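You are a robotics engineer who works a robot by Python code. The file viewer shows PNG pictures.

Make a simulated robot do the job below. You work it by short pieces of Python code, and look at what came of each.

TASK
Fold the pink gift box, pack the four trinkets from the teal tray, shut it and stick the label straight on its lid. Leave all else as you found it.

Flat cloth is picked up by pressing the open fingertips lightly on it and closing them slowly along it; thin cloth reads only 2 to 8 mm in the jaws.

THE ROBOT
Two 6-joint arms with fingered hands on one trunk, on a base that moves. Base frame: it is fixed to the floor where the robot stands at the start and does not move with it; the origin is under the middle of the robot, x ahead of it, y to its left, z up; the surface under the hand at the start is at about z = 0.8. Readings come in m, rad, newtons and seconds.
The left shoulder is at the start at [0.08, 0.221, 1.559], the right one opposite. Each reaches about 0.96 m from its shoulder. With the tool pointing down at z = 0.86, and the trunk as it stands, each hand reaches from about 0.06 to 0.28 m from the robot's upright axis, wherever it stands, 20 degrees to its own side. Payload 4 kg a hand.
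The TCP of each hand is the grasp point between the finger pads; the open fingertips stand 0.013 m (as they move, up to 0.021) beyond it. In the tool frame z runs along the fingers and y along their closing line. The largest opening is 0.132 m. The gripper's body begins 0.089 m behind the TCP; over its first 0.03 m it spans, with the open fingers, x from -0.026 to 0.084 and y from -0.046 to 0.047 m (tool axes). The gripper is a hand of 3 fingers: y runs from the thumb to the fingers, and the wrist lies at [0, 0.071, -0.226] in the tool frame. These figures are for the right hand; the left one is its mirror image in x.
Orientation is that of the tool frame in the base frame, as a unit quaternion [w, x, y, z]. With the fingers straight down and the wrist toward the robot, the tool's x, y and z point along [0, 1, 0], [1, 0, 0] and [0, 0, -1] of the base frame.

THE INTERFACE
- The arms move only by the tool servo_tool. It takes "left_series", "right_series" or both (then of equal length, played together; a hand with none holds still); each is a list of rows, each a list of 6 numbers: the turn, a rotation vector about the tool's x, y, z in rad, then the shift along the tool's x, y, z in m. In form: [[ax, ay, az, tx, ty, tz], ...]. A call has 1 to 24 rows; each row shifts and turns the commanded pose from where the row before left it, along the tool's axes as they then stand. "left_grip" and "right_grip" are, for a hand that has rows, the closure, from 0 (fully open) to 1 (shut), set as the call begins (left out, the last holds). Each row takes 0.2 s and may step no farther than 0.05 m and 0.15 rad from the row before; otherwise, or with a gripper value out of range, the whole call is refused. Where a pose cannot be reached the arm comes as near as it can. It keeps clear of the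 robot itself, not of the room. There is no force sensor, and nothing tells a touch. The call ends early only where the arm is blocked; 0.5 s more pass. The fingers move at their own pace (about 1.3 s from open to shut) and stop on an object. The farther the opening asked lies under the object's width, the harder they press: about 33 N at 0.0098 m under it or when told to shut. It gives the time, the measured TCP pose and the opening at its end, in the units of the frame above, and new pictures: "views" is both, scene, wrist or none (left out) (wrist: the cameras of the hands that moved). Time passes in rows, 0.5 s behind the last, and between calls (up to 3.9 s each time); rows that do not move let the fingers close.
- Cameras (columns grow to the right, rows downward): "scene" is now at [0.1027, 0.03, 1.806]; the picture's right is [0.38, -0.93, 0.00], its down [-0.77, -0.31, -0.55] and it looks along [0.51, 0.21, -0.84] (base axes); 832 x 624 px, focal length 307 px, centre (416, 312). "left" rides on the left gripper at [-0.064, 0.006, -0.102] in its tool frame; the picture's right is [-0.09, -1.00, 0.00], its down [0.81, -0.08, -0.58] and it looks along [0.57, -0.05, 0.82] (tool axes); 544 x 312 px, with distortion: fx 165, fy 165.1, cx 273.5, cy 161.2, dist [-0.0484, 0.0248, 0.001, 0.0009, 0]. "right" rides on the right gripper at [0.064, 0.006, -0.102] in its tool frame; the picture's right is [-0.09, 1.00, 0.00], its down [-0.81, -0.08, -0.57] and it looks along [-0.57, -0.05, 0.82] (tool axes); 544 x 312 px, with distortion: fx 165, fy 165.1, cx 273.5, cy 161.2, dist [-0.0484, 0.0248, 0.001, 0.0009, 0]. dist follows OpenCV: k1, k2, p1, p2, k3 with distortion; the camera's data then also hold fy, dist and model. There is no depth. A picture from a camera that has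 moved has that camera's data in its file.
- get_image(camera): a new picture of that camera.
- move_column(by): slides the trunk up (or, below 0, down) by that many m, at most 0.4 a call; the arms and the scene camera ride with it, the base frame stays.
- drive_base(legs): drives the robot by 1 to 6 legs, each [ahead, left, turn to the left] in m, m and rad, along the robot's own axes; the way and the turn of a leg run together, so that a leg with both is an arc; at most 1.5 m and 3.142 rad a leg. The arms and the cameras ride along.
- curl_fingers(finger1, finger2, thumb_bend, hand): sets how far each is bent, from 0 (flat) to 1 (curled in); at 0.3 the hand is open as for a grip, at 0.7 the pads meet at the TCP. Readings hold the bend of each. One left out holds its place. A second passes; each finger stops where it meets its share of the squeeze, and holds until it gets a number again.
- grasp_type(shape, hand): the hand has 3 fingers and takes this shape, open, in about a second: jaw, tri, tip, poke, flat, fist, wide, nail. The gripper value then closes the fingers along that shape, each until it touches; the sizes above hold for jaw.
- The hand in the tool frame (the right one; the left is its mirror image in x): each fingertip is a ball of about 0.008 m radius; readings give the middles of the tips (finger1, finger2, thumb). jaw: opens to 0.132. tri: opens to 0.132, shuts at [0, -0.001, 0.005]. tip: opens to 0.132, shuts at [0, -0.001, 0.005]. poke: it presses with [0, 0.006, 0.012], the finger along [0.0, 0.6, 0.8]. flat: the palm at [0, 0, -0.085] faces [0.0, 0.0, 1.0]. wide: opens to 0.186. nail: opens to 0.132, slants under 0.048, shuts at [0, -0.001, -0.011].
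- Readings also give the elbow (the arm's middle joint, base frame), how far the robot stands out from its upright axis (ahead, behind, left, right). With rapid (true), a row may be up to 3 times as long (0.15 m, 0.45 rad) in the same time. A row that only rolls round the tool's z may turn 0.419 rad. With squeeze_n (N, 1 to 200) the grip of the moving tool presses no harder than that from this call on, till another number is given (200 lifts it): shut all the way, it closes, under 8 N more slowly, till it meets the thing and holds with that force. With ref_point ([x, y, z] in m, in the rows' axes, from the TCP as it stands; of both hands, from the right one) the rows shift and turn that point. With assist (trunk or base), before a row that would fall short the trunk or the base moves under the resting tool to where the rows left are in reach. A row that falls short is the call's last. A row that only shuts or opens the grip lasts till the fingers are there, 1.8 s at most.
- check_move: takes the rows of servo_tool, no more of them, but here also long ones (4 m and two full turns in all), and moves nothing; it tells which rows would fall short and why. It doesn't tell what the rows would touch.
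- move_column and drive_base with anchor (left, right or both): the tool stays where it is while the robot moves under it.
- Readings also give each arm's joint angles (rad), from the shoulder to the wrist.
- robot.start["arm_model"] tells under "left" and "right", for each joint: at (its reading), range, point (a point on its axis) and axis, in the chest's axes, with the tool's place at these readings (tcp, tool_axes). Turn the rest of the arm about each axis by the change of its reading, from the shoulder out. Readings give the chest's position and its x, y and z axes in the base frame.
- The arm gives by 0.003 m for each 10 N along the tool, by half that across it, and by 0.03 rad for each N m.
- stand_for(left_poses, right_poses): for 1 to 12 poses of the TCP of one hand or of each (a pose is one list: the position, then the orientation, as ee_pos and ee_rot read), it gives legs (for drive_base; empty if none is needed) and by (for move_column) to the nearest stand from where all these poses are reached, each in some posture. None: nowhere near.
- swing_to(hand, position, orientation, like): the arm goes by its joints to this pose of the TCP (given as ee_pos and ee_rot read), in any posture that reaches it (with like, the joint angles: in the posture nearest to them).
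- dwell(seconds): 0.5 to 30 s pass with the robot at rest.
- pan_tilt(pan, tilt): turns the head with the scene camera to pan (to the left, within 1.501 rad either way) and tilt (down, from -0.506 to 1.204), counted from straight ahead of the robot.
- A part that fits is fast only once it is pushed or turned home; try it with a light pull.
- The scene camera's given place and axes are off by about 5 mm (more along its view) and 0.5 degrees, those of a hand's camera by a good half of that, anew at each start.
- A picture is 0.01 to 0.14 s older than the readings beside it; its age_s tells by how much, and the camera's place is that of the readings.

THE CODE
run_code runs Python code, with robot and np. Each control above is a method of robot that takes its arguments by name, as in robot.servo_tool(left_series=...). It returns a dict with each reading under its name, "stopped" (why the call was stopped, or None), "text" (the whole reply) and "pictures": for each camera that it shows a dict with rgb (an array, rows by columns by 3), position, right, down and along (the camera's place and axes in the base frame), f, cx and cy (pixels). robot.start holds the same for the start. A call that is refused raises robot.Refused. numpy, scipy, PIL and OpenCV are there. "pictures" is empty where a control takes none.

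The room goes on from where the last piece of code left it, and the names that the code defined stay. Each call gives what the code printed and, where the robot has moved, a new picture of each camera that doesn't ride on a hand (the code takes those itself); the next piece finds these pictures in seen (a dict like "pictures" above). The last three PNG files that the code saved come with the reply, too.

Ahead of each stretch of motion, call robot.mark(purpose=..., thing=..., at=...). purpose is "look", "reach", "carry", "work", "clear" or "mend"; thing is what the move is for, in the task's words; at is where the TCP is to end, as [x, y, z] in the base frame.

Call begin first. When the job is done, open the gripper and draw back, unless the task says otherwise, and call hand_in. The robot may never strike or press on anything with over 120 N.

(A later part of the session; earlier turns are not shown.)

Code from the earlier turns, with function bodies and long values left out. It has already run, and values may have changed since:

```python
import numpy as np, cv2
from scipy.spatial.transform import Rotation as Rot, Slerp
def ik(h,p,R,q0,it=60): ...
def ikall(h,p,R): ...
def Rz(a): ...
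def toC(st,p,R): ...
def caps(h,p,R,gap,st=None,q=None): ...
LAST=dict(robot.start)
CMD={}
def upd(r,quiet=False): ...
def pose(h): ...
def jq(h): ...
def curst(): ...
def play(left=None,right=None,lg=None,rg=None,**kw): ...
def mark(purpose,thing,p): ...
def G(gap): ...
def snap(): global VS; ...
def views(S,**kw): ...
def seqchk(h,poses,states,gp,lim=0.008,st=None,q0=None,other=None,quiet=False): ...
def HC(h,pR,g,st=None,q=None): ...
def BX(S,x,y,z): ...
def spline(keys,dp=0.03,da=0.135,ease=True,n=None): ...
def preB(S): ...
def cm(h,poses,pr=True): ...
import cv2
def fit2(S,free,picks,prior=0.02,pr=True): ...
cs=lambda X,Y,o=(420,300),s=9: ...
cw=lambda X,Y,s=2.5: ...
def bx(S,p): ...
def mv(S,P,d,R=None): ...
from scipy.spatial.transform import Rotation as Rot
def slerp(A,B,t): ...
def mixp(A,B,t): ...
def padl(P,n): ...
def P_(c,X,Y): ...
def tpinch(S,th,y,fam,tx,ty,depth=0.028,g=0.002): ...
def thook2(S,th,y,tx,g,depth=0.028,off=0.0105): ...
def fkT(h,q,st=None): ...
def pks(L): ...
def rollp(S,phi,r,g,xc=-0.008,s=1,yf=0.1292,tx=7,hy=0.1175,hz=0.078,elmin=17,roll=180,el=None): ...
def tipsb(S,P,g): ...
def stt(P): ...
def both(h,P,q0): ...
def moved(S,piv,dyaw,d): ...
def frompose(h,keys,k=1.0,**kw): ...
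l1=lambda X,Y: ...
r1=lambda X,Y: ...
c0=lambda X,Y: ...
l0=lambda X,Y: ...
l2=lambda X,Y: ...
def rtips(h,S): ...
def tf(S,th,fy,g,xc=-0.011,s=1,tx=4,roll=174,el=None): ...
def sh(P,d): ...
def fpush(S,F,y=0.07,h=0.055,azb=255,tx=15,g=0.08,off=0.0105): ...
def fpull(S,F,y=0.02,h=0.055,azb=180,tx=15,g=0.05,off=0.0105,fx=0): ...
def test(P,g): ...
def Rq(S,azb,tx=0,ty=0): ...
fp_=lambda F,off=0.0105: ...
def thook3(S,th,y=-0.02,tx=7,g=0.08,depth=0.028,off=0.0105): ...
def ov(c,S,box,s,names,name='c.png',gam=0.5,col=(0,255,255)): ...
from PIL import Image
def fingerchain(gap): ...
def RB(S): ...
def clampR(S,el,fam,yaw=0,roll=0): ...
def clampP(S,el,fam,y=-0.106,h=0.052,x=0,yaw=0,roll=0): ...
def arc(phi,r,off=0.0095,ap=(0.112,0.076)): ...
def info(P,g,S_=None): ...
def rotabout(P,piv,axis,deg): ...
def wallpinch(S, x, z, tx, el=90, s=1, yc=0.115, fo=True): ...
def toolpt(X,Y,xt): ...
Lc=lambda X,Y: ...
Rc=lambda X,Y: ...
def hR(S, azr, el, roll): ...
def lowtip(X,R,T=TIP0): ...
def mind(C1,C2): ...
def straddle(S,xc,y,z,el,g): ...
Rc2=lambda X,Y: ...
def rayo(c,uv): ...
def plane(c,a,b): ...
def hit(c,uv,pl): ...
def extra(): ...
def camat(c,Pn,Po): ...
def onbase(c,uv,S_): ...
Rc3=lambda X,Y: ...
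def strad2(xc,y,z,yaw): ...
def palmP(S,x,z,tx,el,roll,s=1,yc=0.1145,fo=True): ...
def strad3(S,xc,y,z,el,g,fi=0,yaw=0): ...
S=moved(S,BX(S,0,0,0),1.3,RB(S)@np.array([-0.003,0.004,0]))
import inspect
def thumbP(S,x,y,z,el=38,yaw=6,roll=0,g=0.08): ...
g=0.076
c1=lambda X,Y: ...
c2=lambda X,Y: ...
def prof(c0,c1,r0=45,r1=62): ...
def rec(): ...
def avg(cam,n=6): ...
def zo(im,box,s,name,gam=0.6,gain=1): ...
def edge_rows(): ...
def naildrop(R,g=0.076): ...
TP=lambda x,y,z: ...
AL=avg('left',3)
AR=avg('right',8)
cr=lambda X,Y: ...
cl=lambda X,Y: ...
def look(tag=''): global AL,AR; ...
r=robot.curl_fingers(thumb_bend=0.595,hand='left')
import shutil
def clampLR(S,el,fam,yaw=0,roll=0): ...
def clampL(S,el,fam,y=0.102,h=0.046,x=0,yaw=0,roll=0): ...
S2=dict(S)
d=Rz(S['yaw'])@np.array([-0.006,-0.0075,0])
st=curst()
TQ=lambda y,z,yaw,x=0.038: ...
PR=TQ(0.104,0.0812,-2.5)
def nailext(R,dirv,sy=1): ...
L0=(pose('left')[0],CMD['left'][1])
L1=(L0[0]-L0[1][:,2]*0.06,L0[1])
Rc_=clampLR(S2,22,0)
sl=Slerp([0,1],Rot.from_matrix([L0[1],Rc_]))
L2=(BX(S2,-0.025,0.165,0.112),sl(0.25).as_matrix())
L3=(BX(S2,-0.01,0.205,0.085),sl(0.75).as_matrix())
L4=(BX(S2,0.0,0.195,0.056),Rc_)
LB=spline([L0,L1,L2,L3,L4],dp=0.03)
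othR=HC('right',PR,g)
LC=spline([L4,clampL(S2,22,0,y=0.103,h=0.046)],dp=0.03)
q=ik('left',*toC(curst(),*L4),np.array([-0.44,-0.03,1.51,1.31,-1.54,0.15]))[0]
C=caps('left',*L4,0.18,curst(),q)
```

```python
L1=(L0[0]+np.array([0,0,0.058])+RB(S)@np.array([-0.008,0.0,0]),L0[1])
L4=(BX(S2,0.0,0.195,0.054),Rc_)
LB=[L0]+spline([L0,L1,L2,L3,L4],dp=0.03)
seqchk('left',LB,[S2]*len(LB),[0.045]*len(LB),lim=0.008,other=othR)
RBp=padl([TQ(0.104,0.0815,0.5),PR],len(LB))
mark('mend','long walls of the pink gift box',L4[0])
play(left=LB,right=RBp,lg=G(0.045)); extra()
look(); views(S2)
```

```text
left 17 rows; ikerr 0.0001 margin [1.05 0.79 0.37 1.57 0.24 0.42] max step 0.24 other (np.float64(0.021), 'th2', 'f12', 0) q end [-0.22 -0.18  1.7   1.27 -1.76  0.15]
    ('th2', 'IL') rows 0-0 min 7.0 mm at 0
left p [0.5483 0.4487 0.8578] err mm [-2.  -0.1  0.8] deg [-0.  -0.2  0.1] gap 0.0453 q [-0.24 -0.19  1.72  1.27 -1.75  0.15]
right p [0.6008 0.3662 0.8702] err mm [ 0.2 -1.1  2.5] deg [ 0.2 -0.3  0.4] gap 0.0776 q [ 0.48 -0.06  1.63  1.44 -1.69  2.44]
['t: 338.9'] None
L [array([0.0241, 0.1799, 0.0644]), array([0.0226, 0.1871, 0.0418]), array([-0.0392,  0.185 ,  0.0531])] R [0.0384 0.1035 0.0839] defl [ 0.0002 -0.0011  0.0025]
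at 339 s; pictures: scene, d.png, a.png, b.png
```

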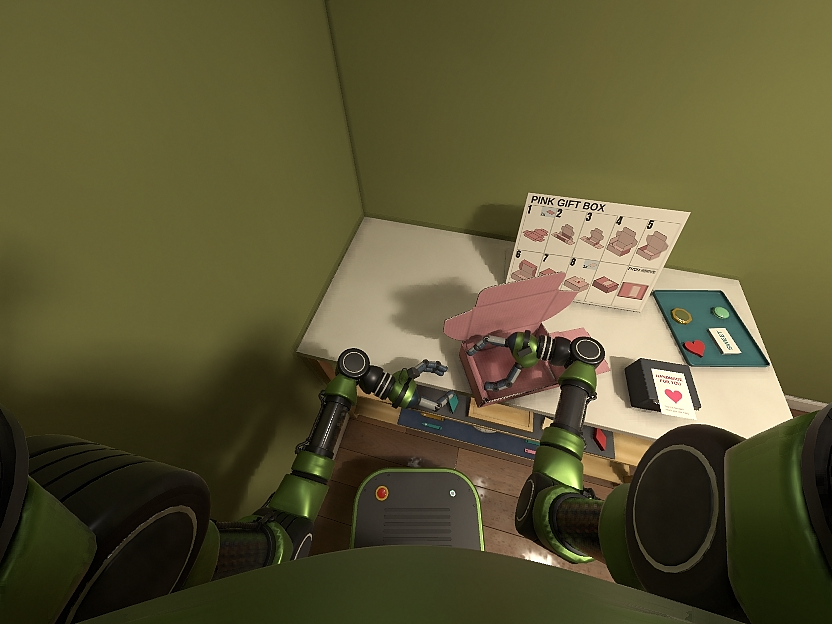

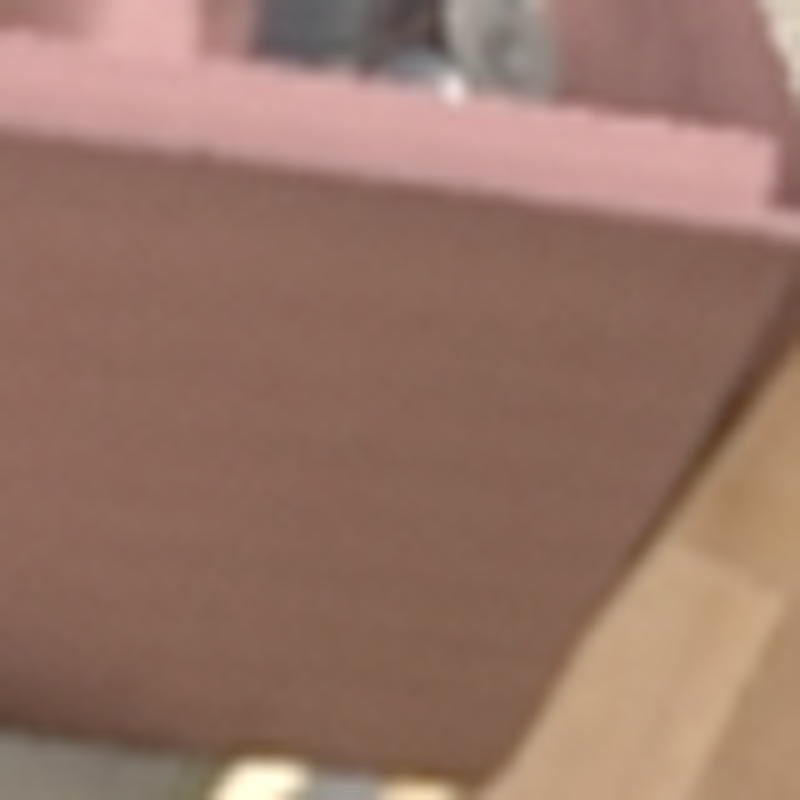

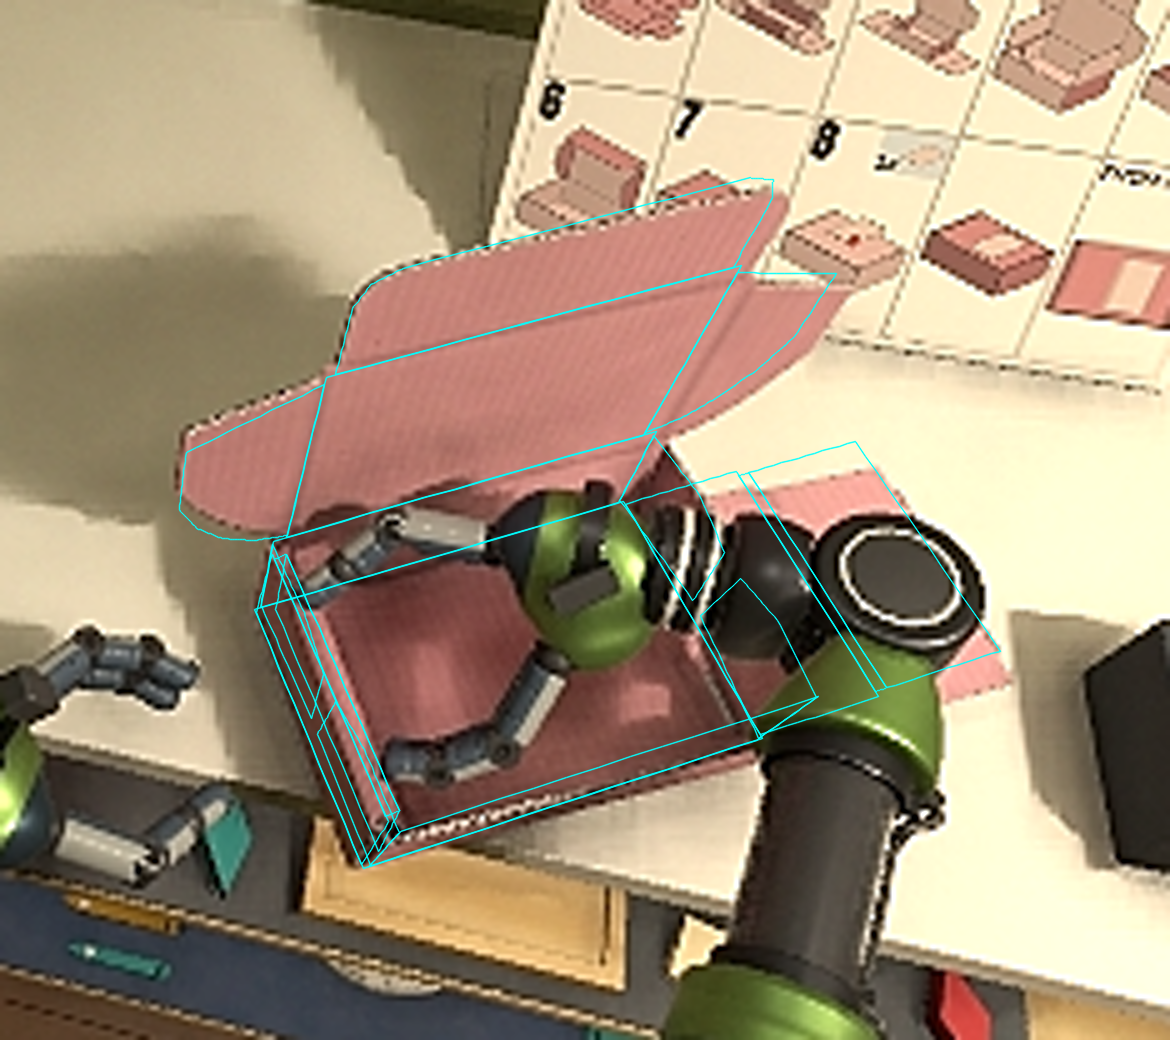

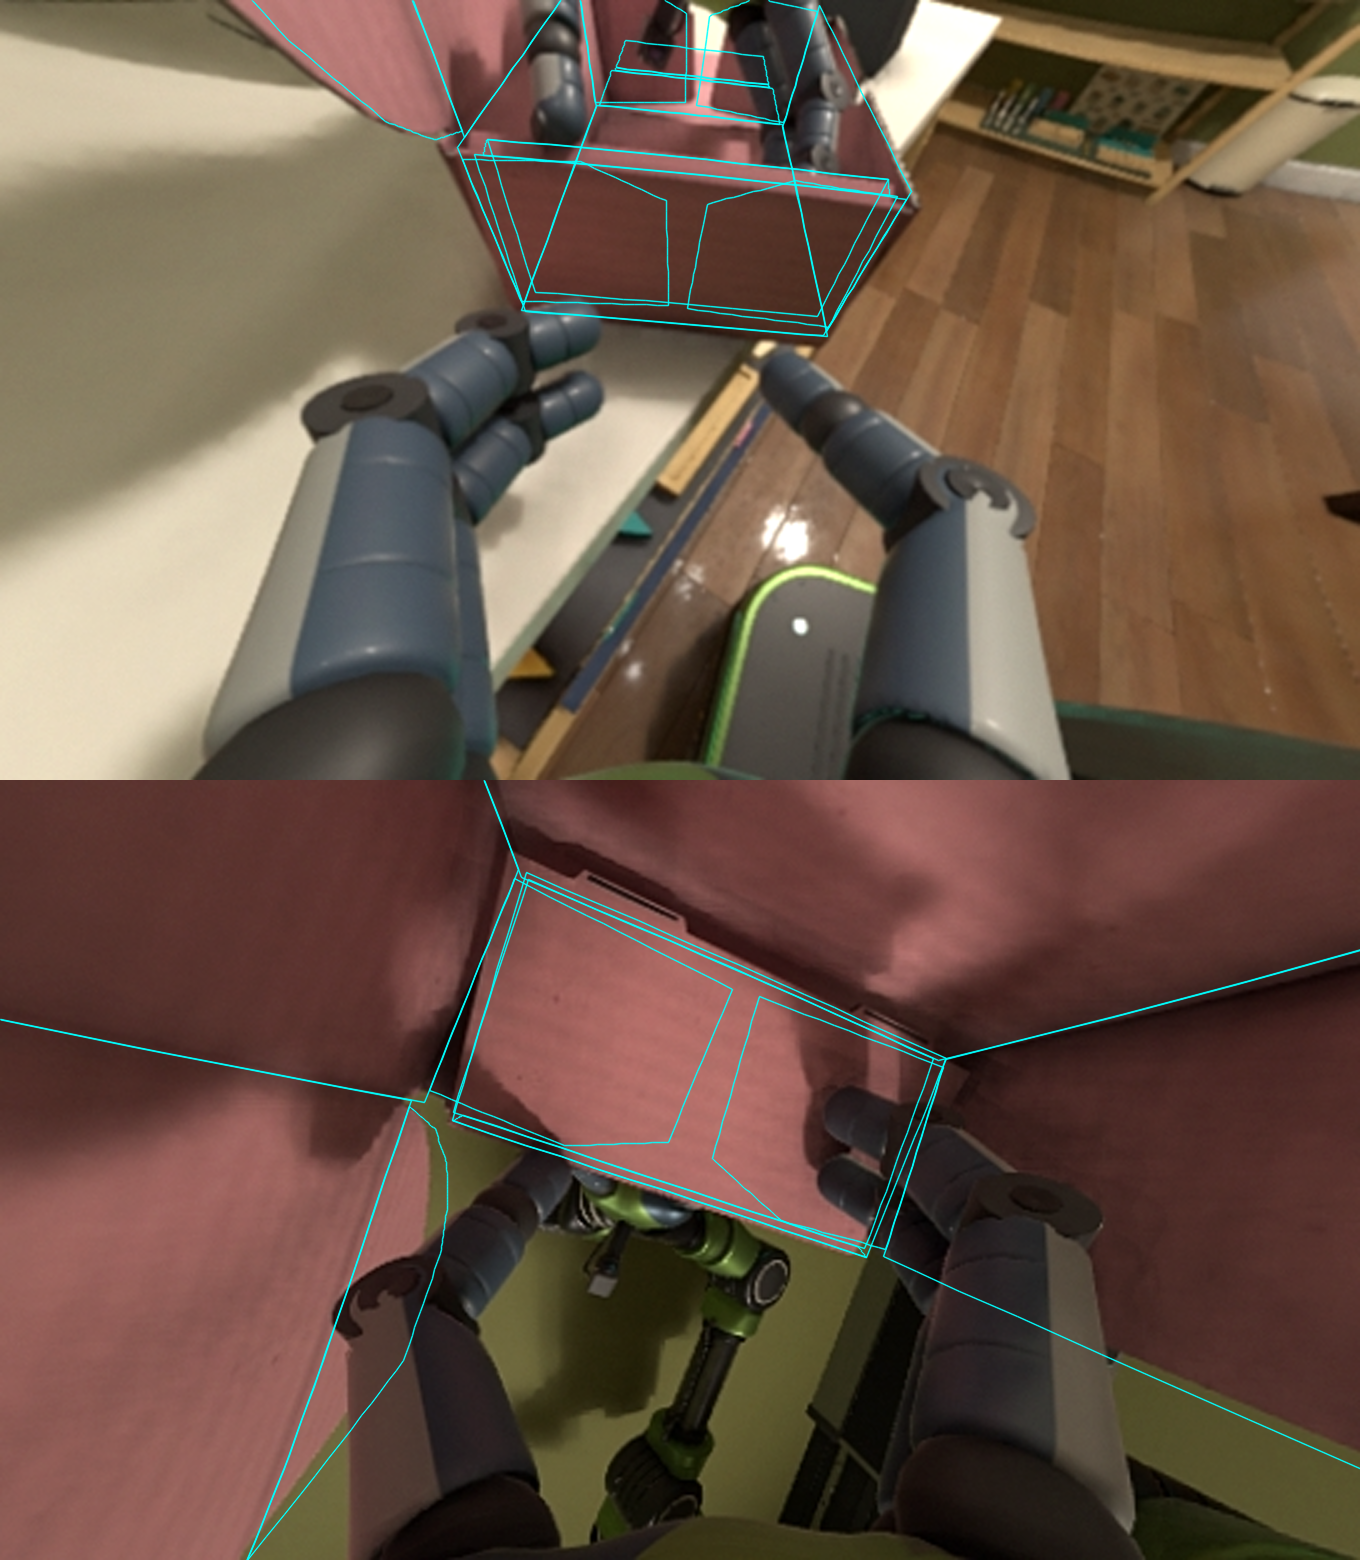

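```python
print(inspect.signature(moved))
piv=BX(S,0.038,0.104,0.0)
S3=moved(S2,piv,-3.6,np.array([0.0,0.001,0]))
S3.update(F=86.5,B=86,tL=72,IL=93,hs=0.0765) 
S3.pop('hs')
views(S3)
```

```text
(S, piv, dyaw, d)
at 339 s; pictures: a.png, b.png
```

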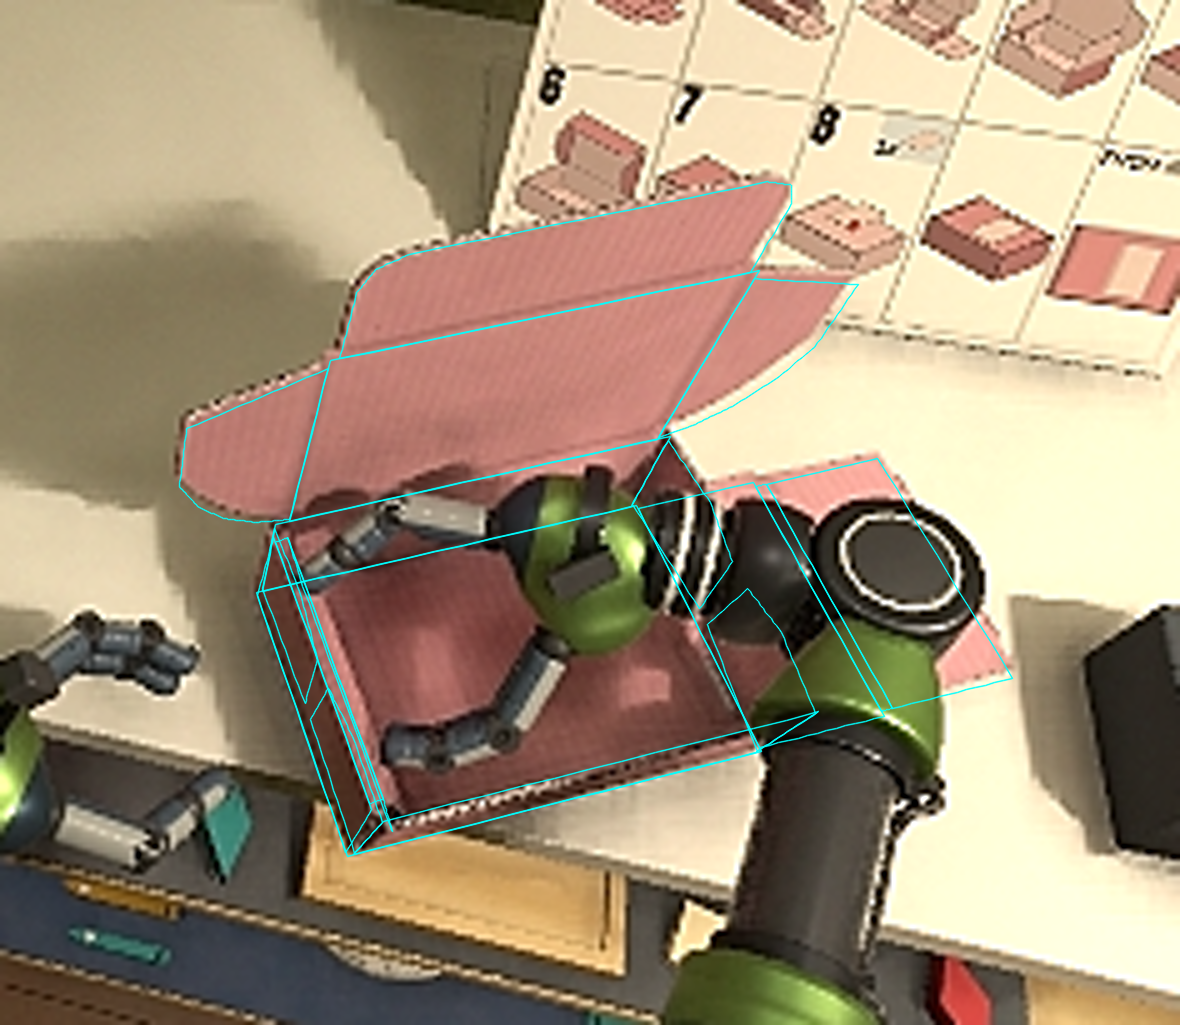

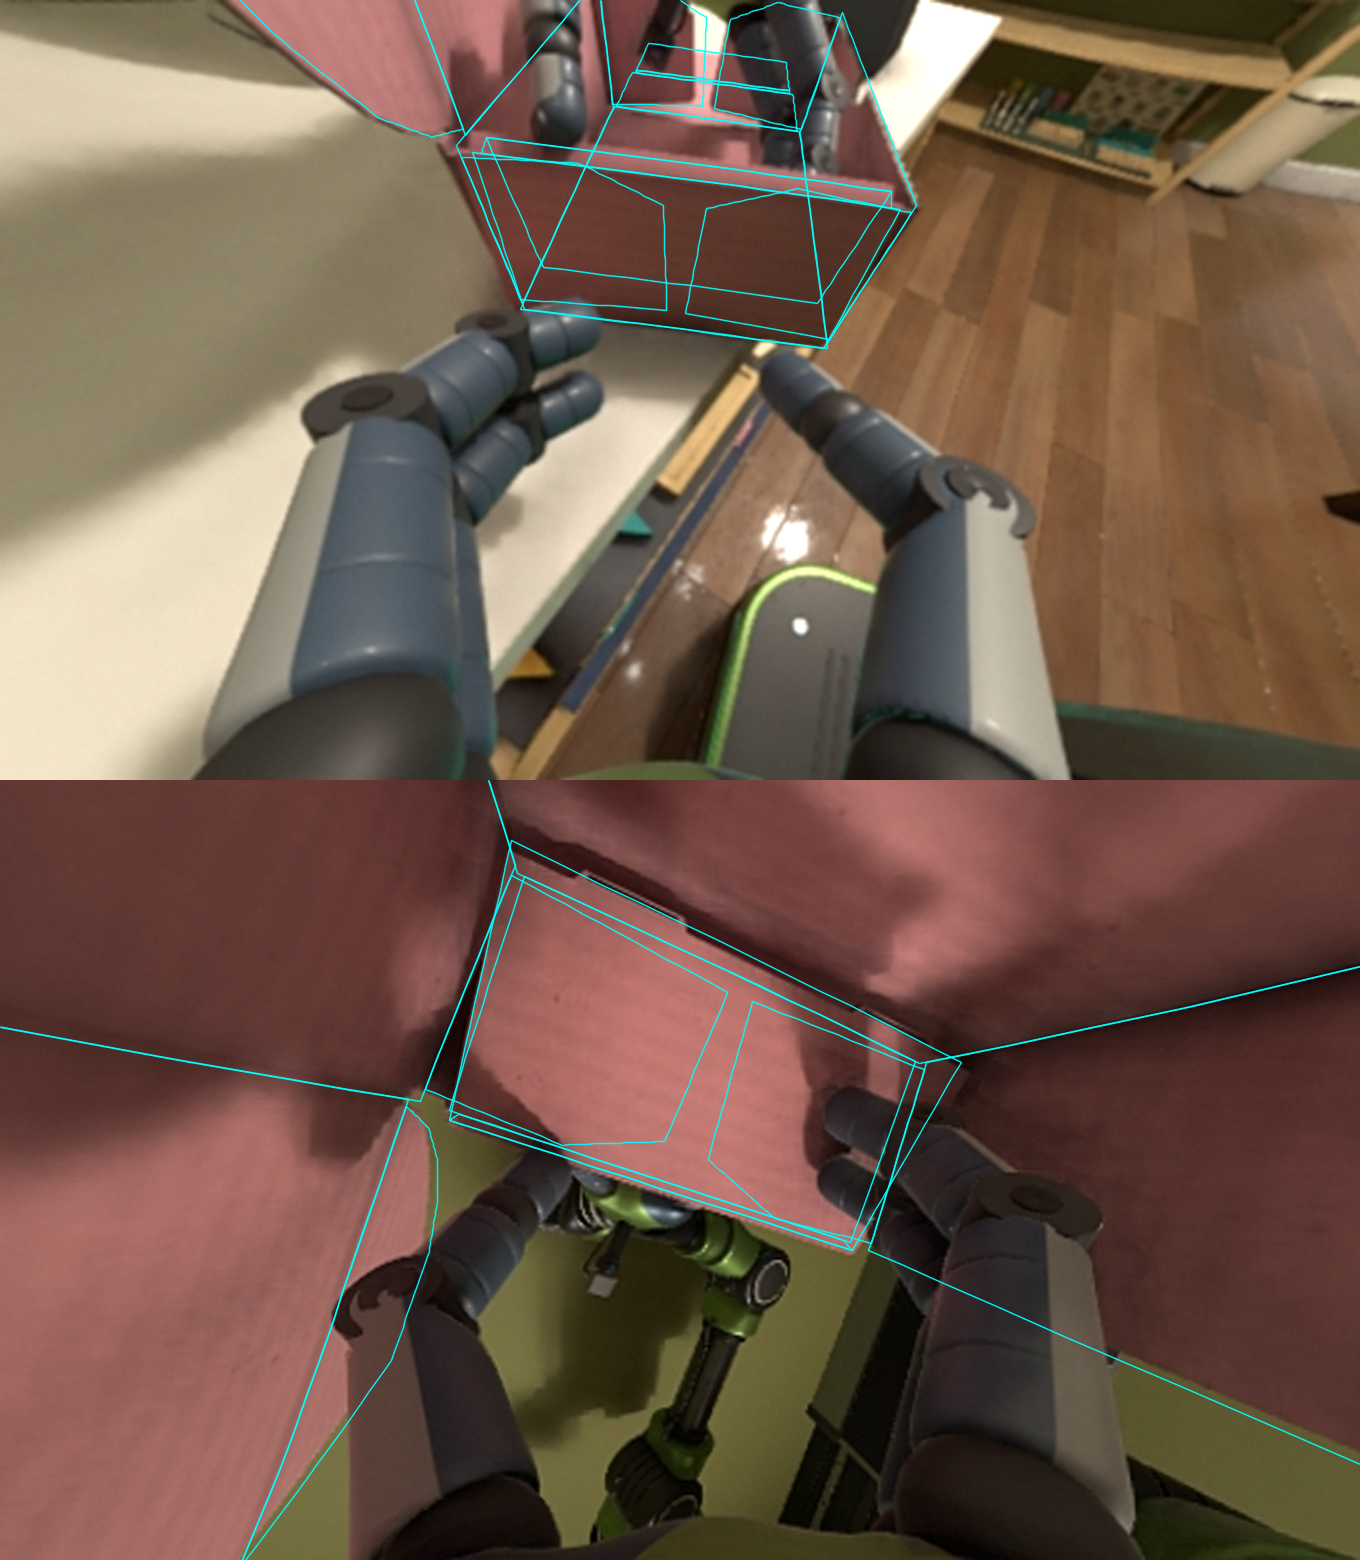

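```python
S3=moved(S2,piv,-2.7,np.array([0.001,0.001,0])); S3.update(F=86.5,B=86,tL=72,IL=93)
PC=clampL(S3,22,0,y=0.105,h=0.044,x=0.0005)
LC=spline([CMD['left'],clampL(S3,22,0,y=0.16,h=0.046),PC],dp=0.028)
seqchk('left',LC,[S3]*len(LC),[0.186]*len(LC),lim=0.008,other=HC('right',pose('right'),g))
mark('mend','long walls of the pink gift box',PC[0])
r=robot.grasp_type(shape='wide',hand='left'); upd(r); extra()
play(left=LC,lg=0.0,squeeze_n=14); extra()
snap(); print(rtips('left',S3)); views(S3)
```

```text
left 5 rows; ikerr 0.0000 margin [1.44 1.01 0.91 1.58 0.26 2.84] max step 0.06 other (np.float64(0.035), 'f10', 'th2', 4) q end [-0.43 -0.01  1.5   1.28 -1.6   0.16]
    ('f11', 'dL') rows 4-4 min 6.7 mm at 4
    ('f12', 'B') rows 4-4 min 6.1 mm at 4
    ('f12', 'eBL') rows 4-4 min 7.3 mm at 4
['t: 340.0'] None
left p [0.5941 0.3741 0.8466] err mm [-2.3 -0.2 -0.4] deg [ 0.1 -0.2  0.1] gap 0.1851 q [-0.43 -0.02  1.52  1.28 -1.6   0.16]
right p [0.6008 0.3664 0.8702] err mm [ 0.3 -0.9  2.5] deg [ 0.3 -0.4  0.5] gap 0.0763 q [ 0.48 -0.06  1.63  1.44 -1.69  2.44]
['t: 341.7'] None
[array([0.0984, 0.1132, 0.0597]), array([0.1014, 0.1225, 0.0377]), array([-0.105 ,  0.1193,  0.0485])]
at 342 s; pictures: scene, a.png, b.png
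```

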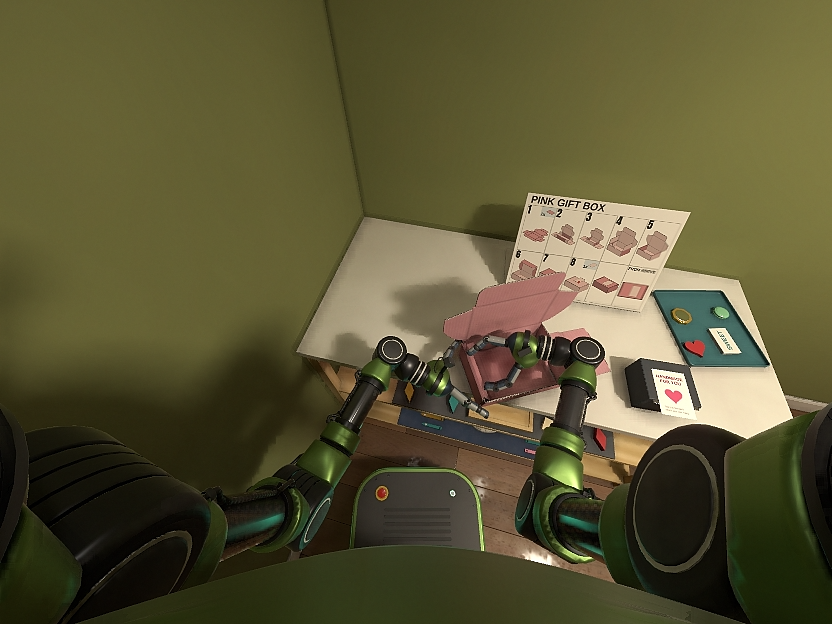

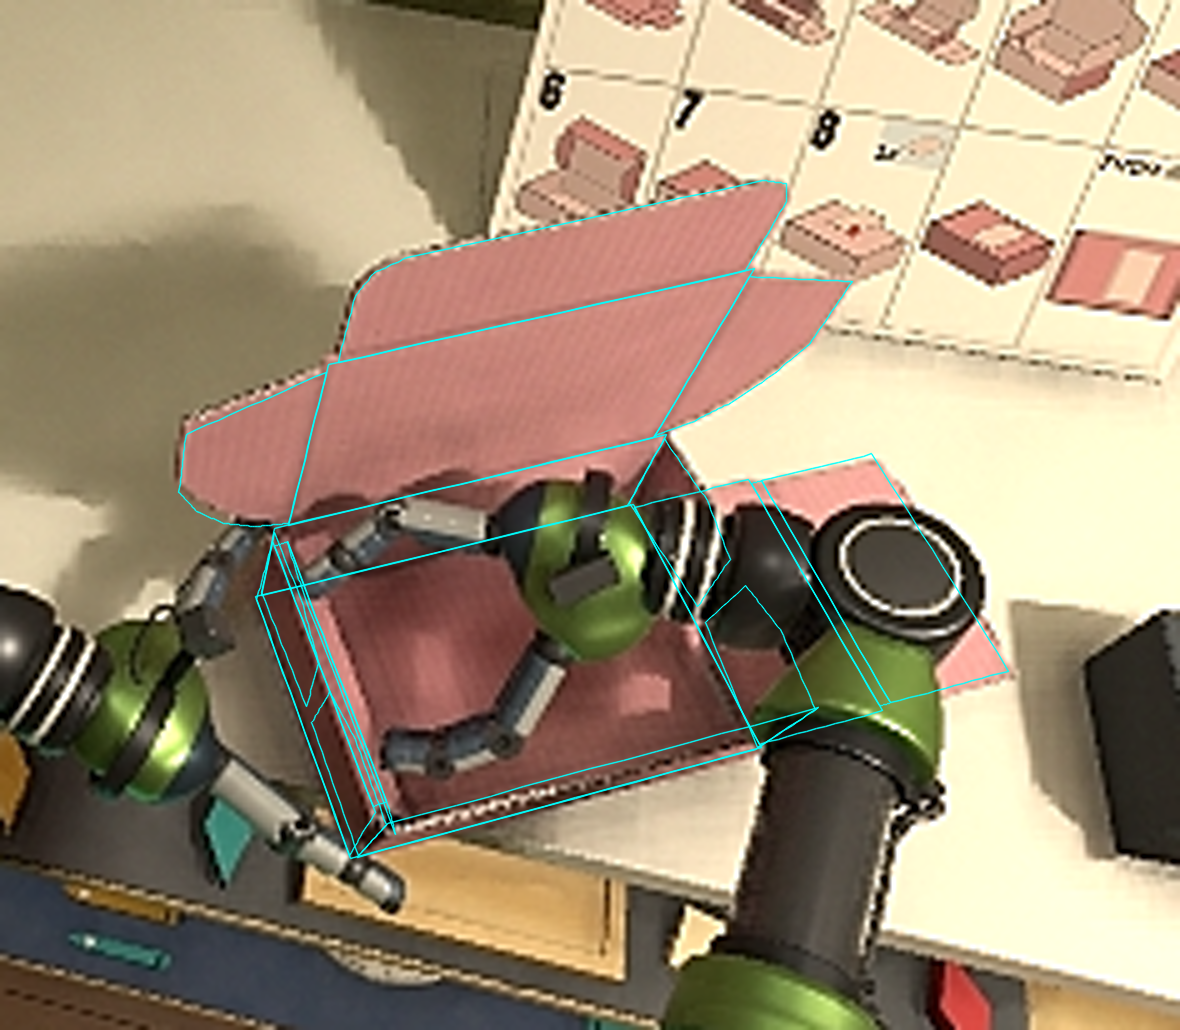

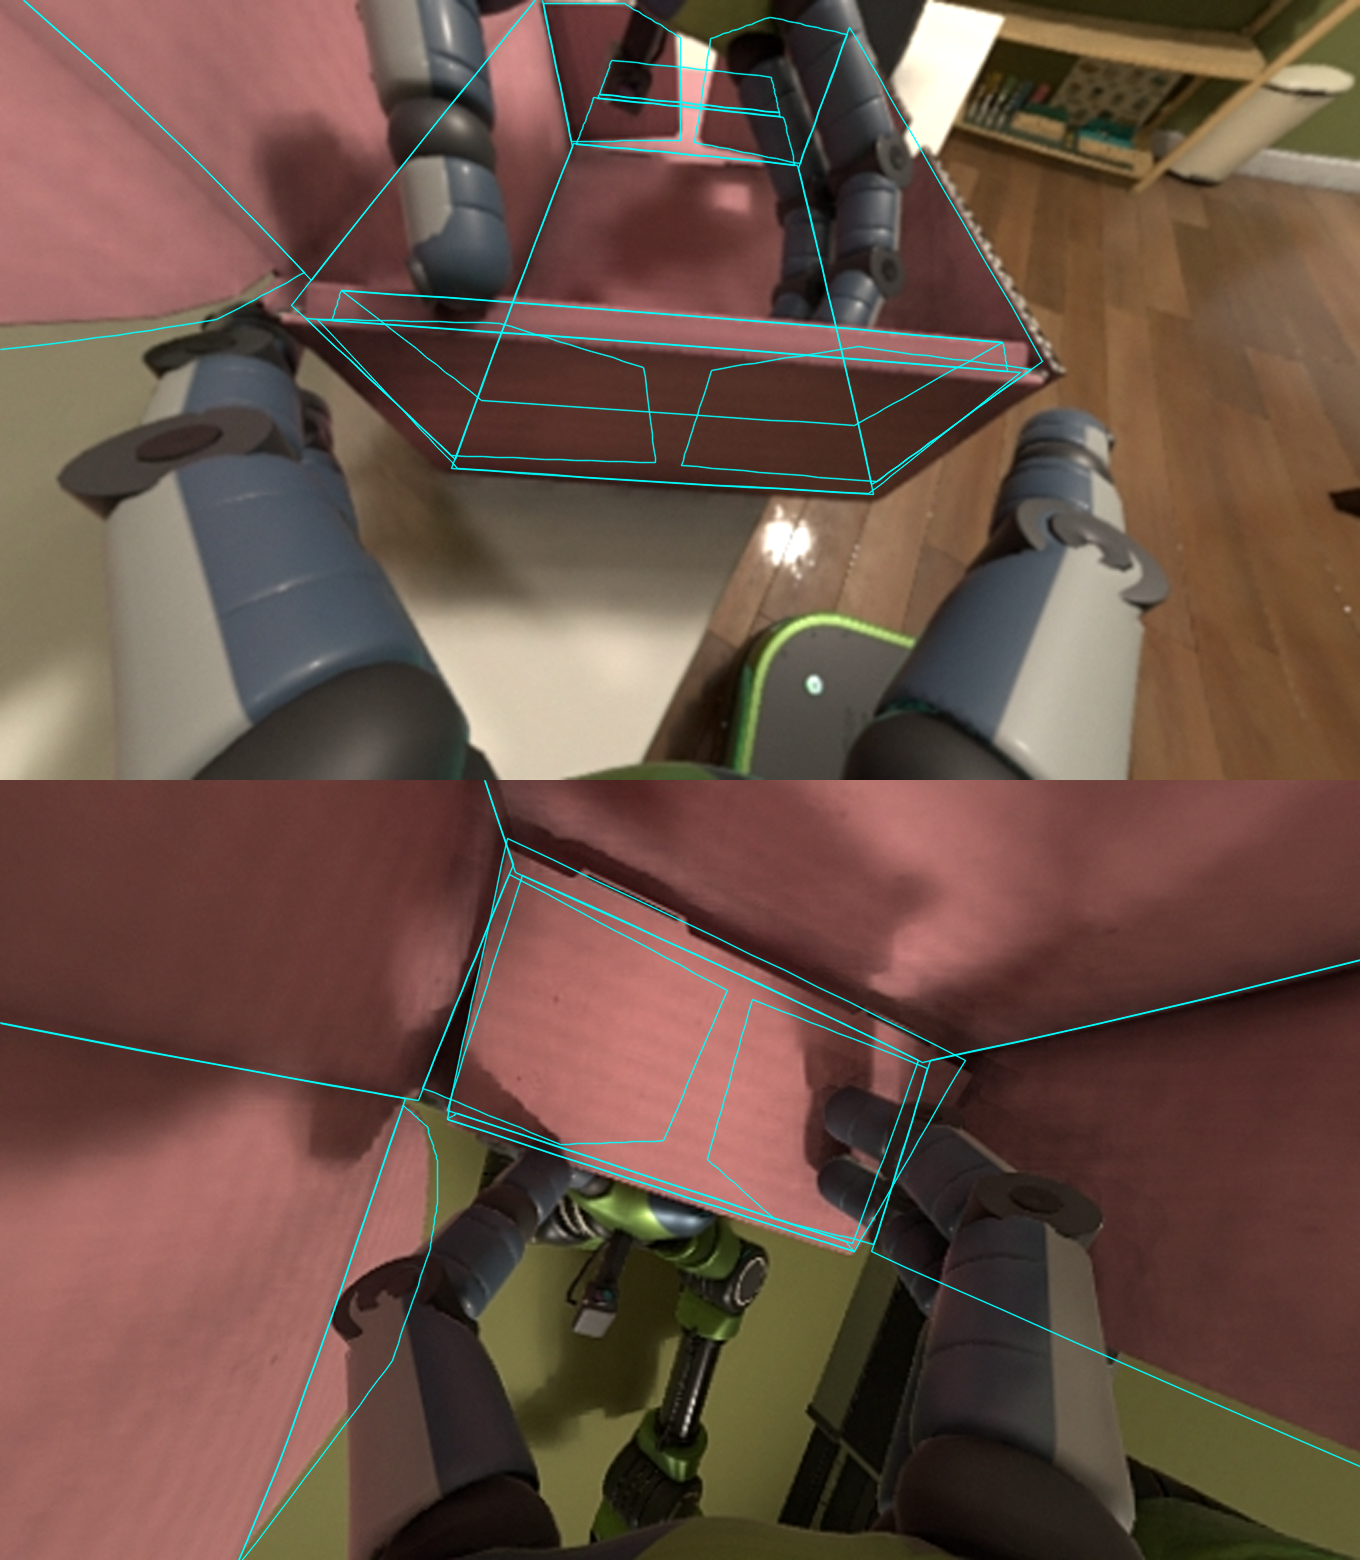

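```python
PC=clampL(S3,22,0,y=0.101,h=0.044,x=0.0035)
play(left=[PC,PC,PC],lg=1-0.1555/0.186); extra()
look(); print(rtips('left',S3),LAST['left_finger_gap']); S3.update(F=90,B=90); views(S3)
```

```text
left p [0.5967 0.3725 0.8479] err mm [-4.3  0.3  0.9] deg [-0.  -0.2 -0. ] gap 0.1652 q [-0.43 -0.01  1.51  1.28 -1.6   0.17]
right p [0.6029 0.3658 0.8695] err mm [ 2.4 -1.5  1.8] deg [ 0.  -0.3  0.3] gap 0.0756 q [ 0.48 -0.06  1.63  1.44 -1.69  2.44]
['t: 343.1'] None
L [array([0.0833, 0.0944, 0.0583]), array([0.0818, 0.1017, 0.0351]), array([-0.094 ,  0.1073,  0.0471])] R [0.0401 0.1019 0.0831] defl [ 0.0024 -0.0015  0.0018]
[array([0.0883, 0.1036, 0.0583]), array([0.0865, 0.1108, 0.0351]), array([-0.0893,  0.1082,  0.0471])] 0.1652
at 343 s; pictures: scene, d.png, a.png, b.png
```

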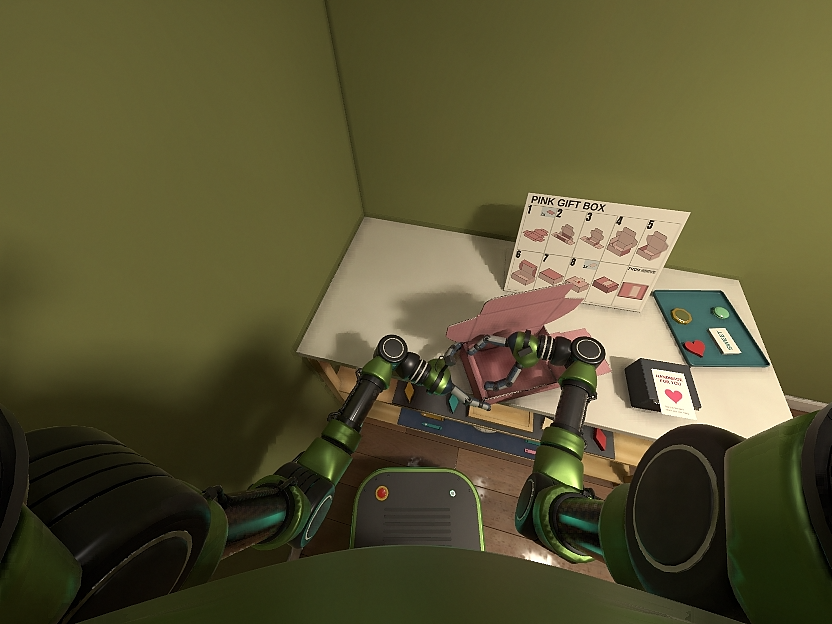

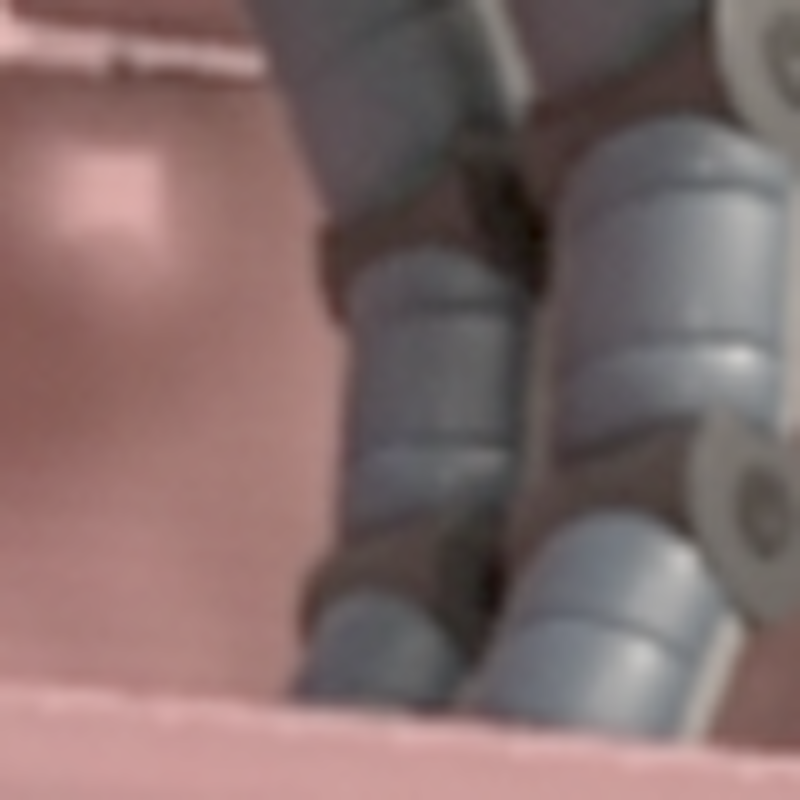

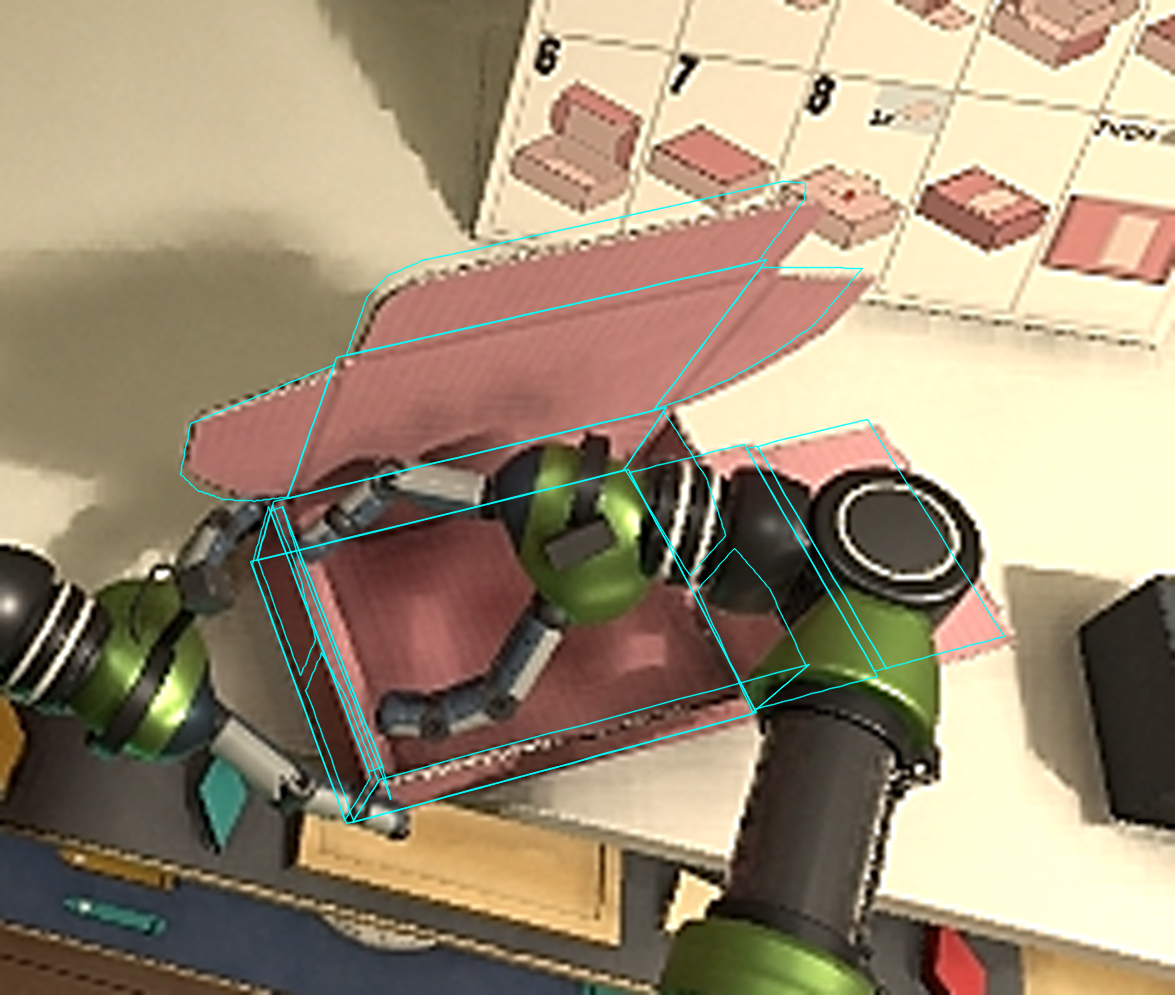

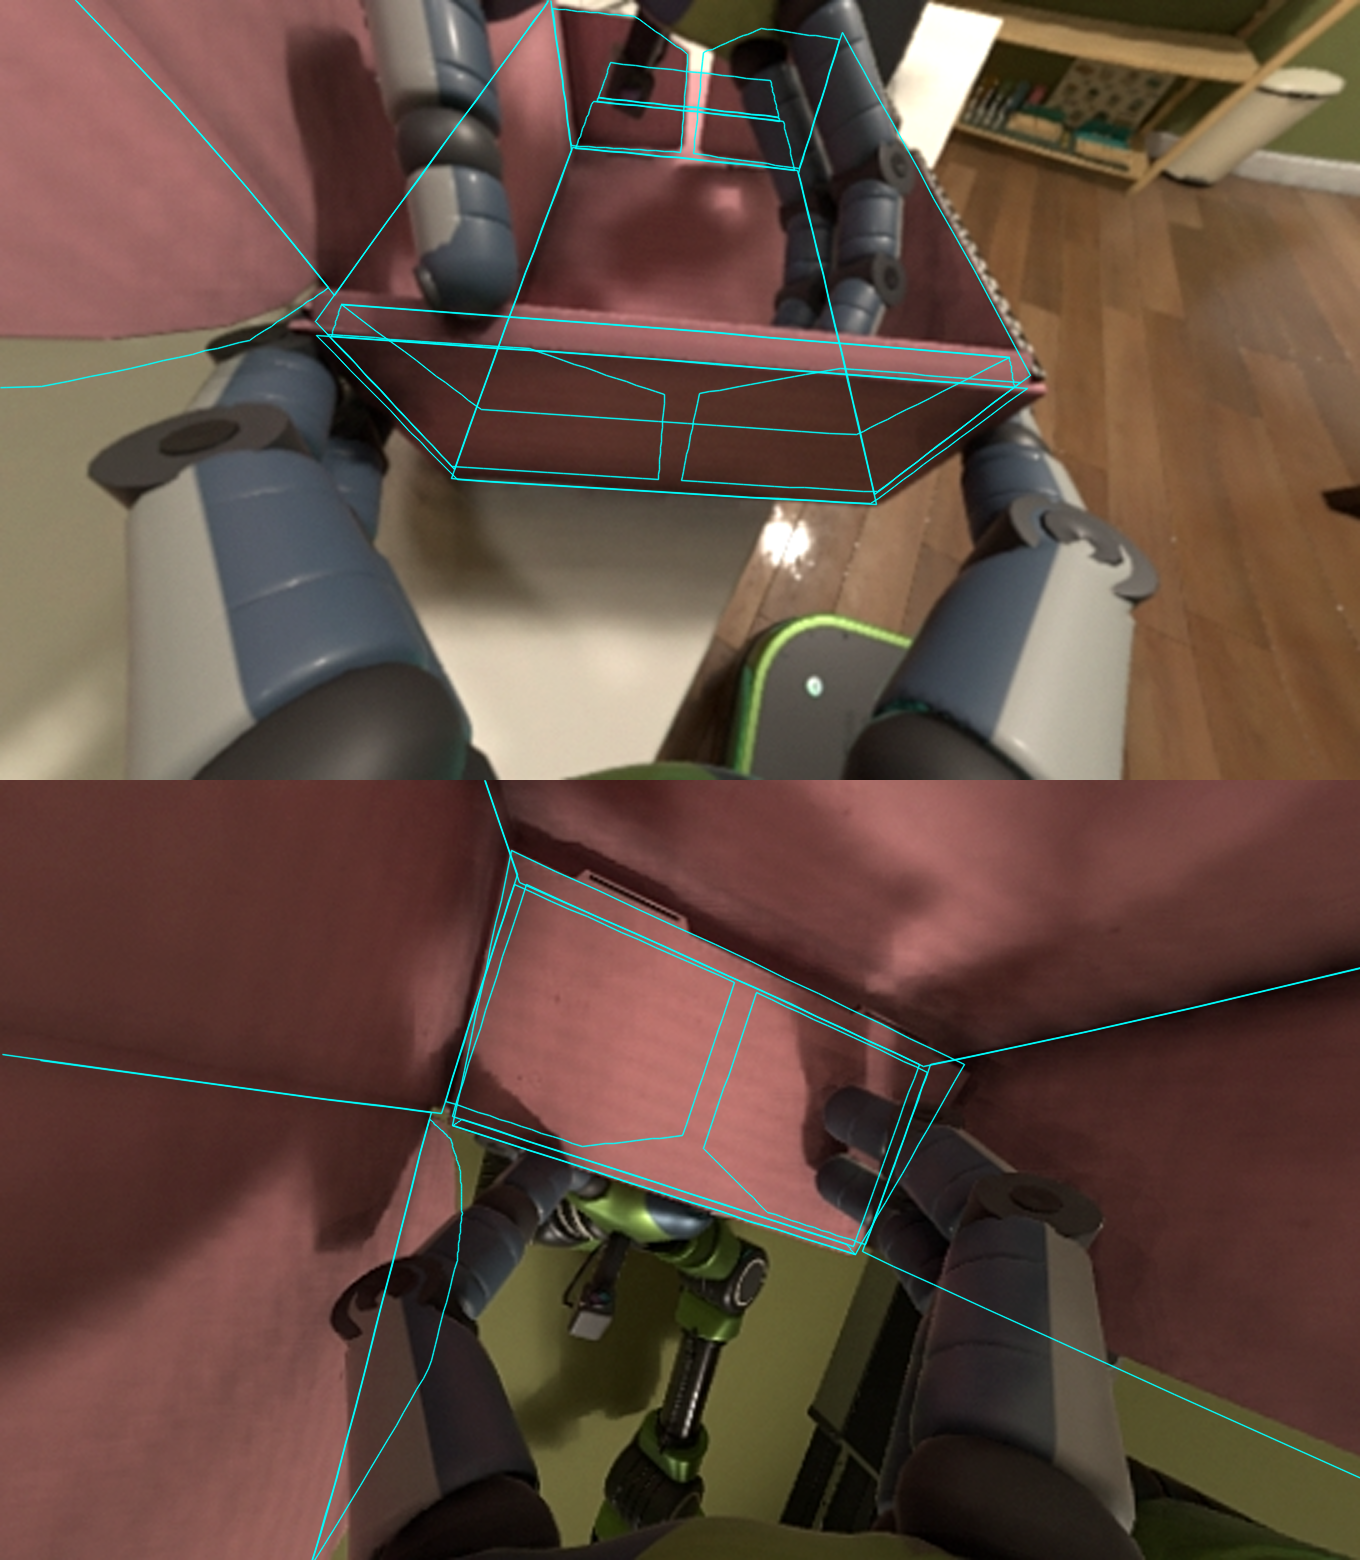

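```python
def look(tag=''):
    snap(); global AR,AL
    AR=avg('right',6); AL=avg('left',2)
    a=(np.clip(1.4*AR[105:155,150:250]/255,0,1)**0.6*255).astype(np.uint8); b=(np.clip(1.4*AR[15:75,195:295]/255,0,1)**0.6*255).astype(np.uint8)
    Image.fromarray(cv2.resize(np.vstack([b,a]),None,fx=10,fy=10,interpolation=cv2.INTER_CUBIC)).save('c.png')
    zo(AL,(105,85,435,175),4,'d.png',0.6,1.2)
    print('L',rtips('left',S3),'R',rtips('right',S3),'defl',np.round(pose('right')[0]-CMD['right'][0],4))
look()
```

```text
L [array([0.0883, 0.1036, 0.0583]), array([0.0865, 0.1108, 0.0351]), array([-0.0893,  0.1082,  0.0471])] R [array([-0.033 ,  0.0832,  0.037 ]), array([-0.0443,  0.0934,  0.0552]), array([0.0448, 0.1091, 0.0831])] defl [ 0.0024 -0.0015  0.0018]
at 343 s; pictures: c.png, d.png
```

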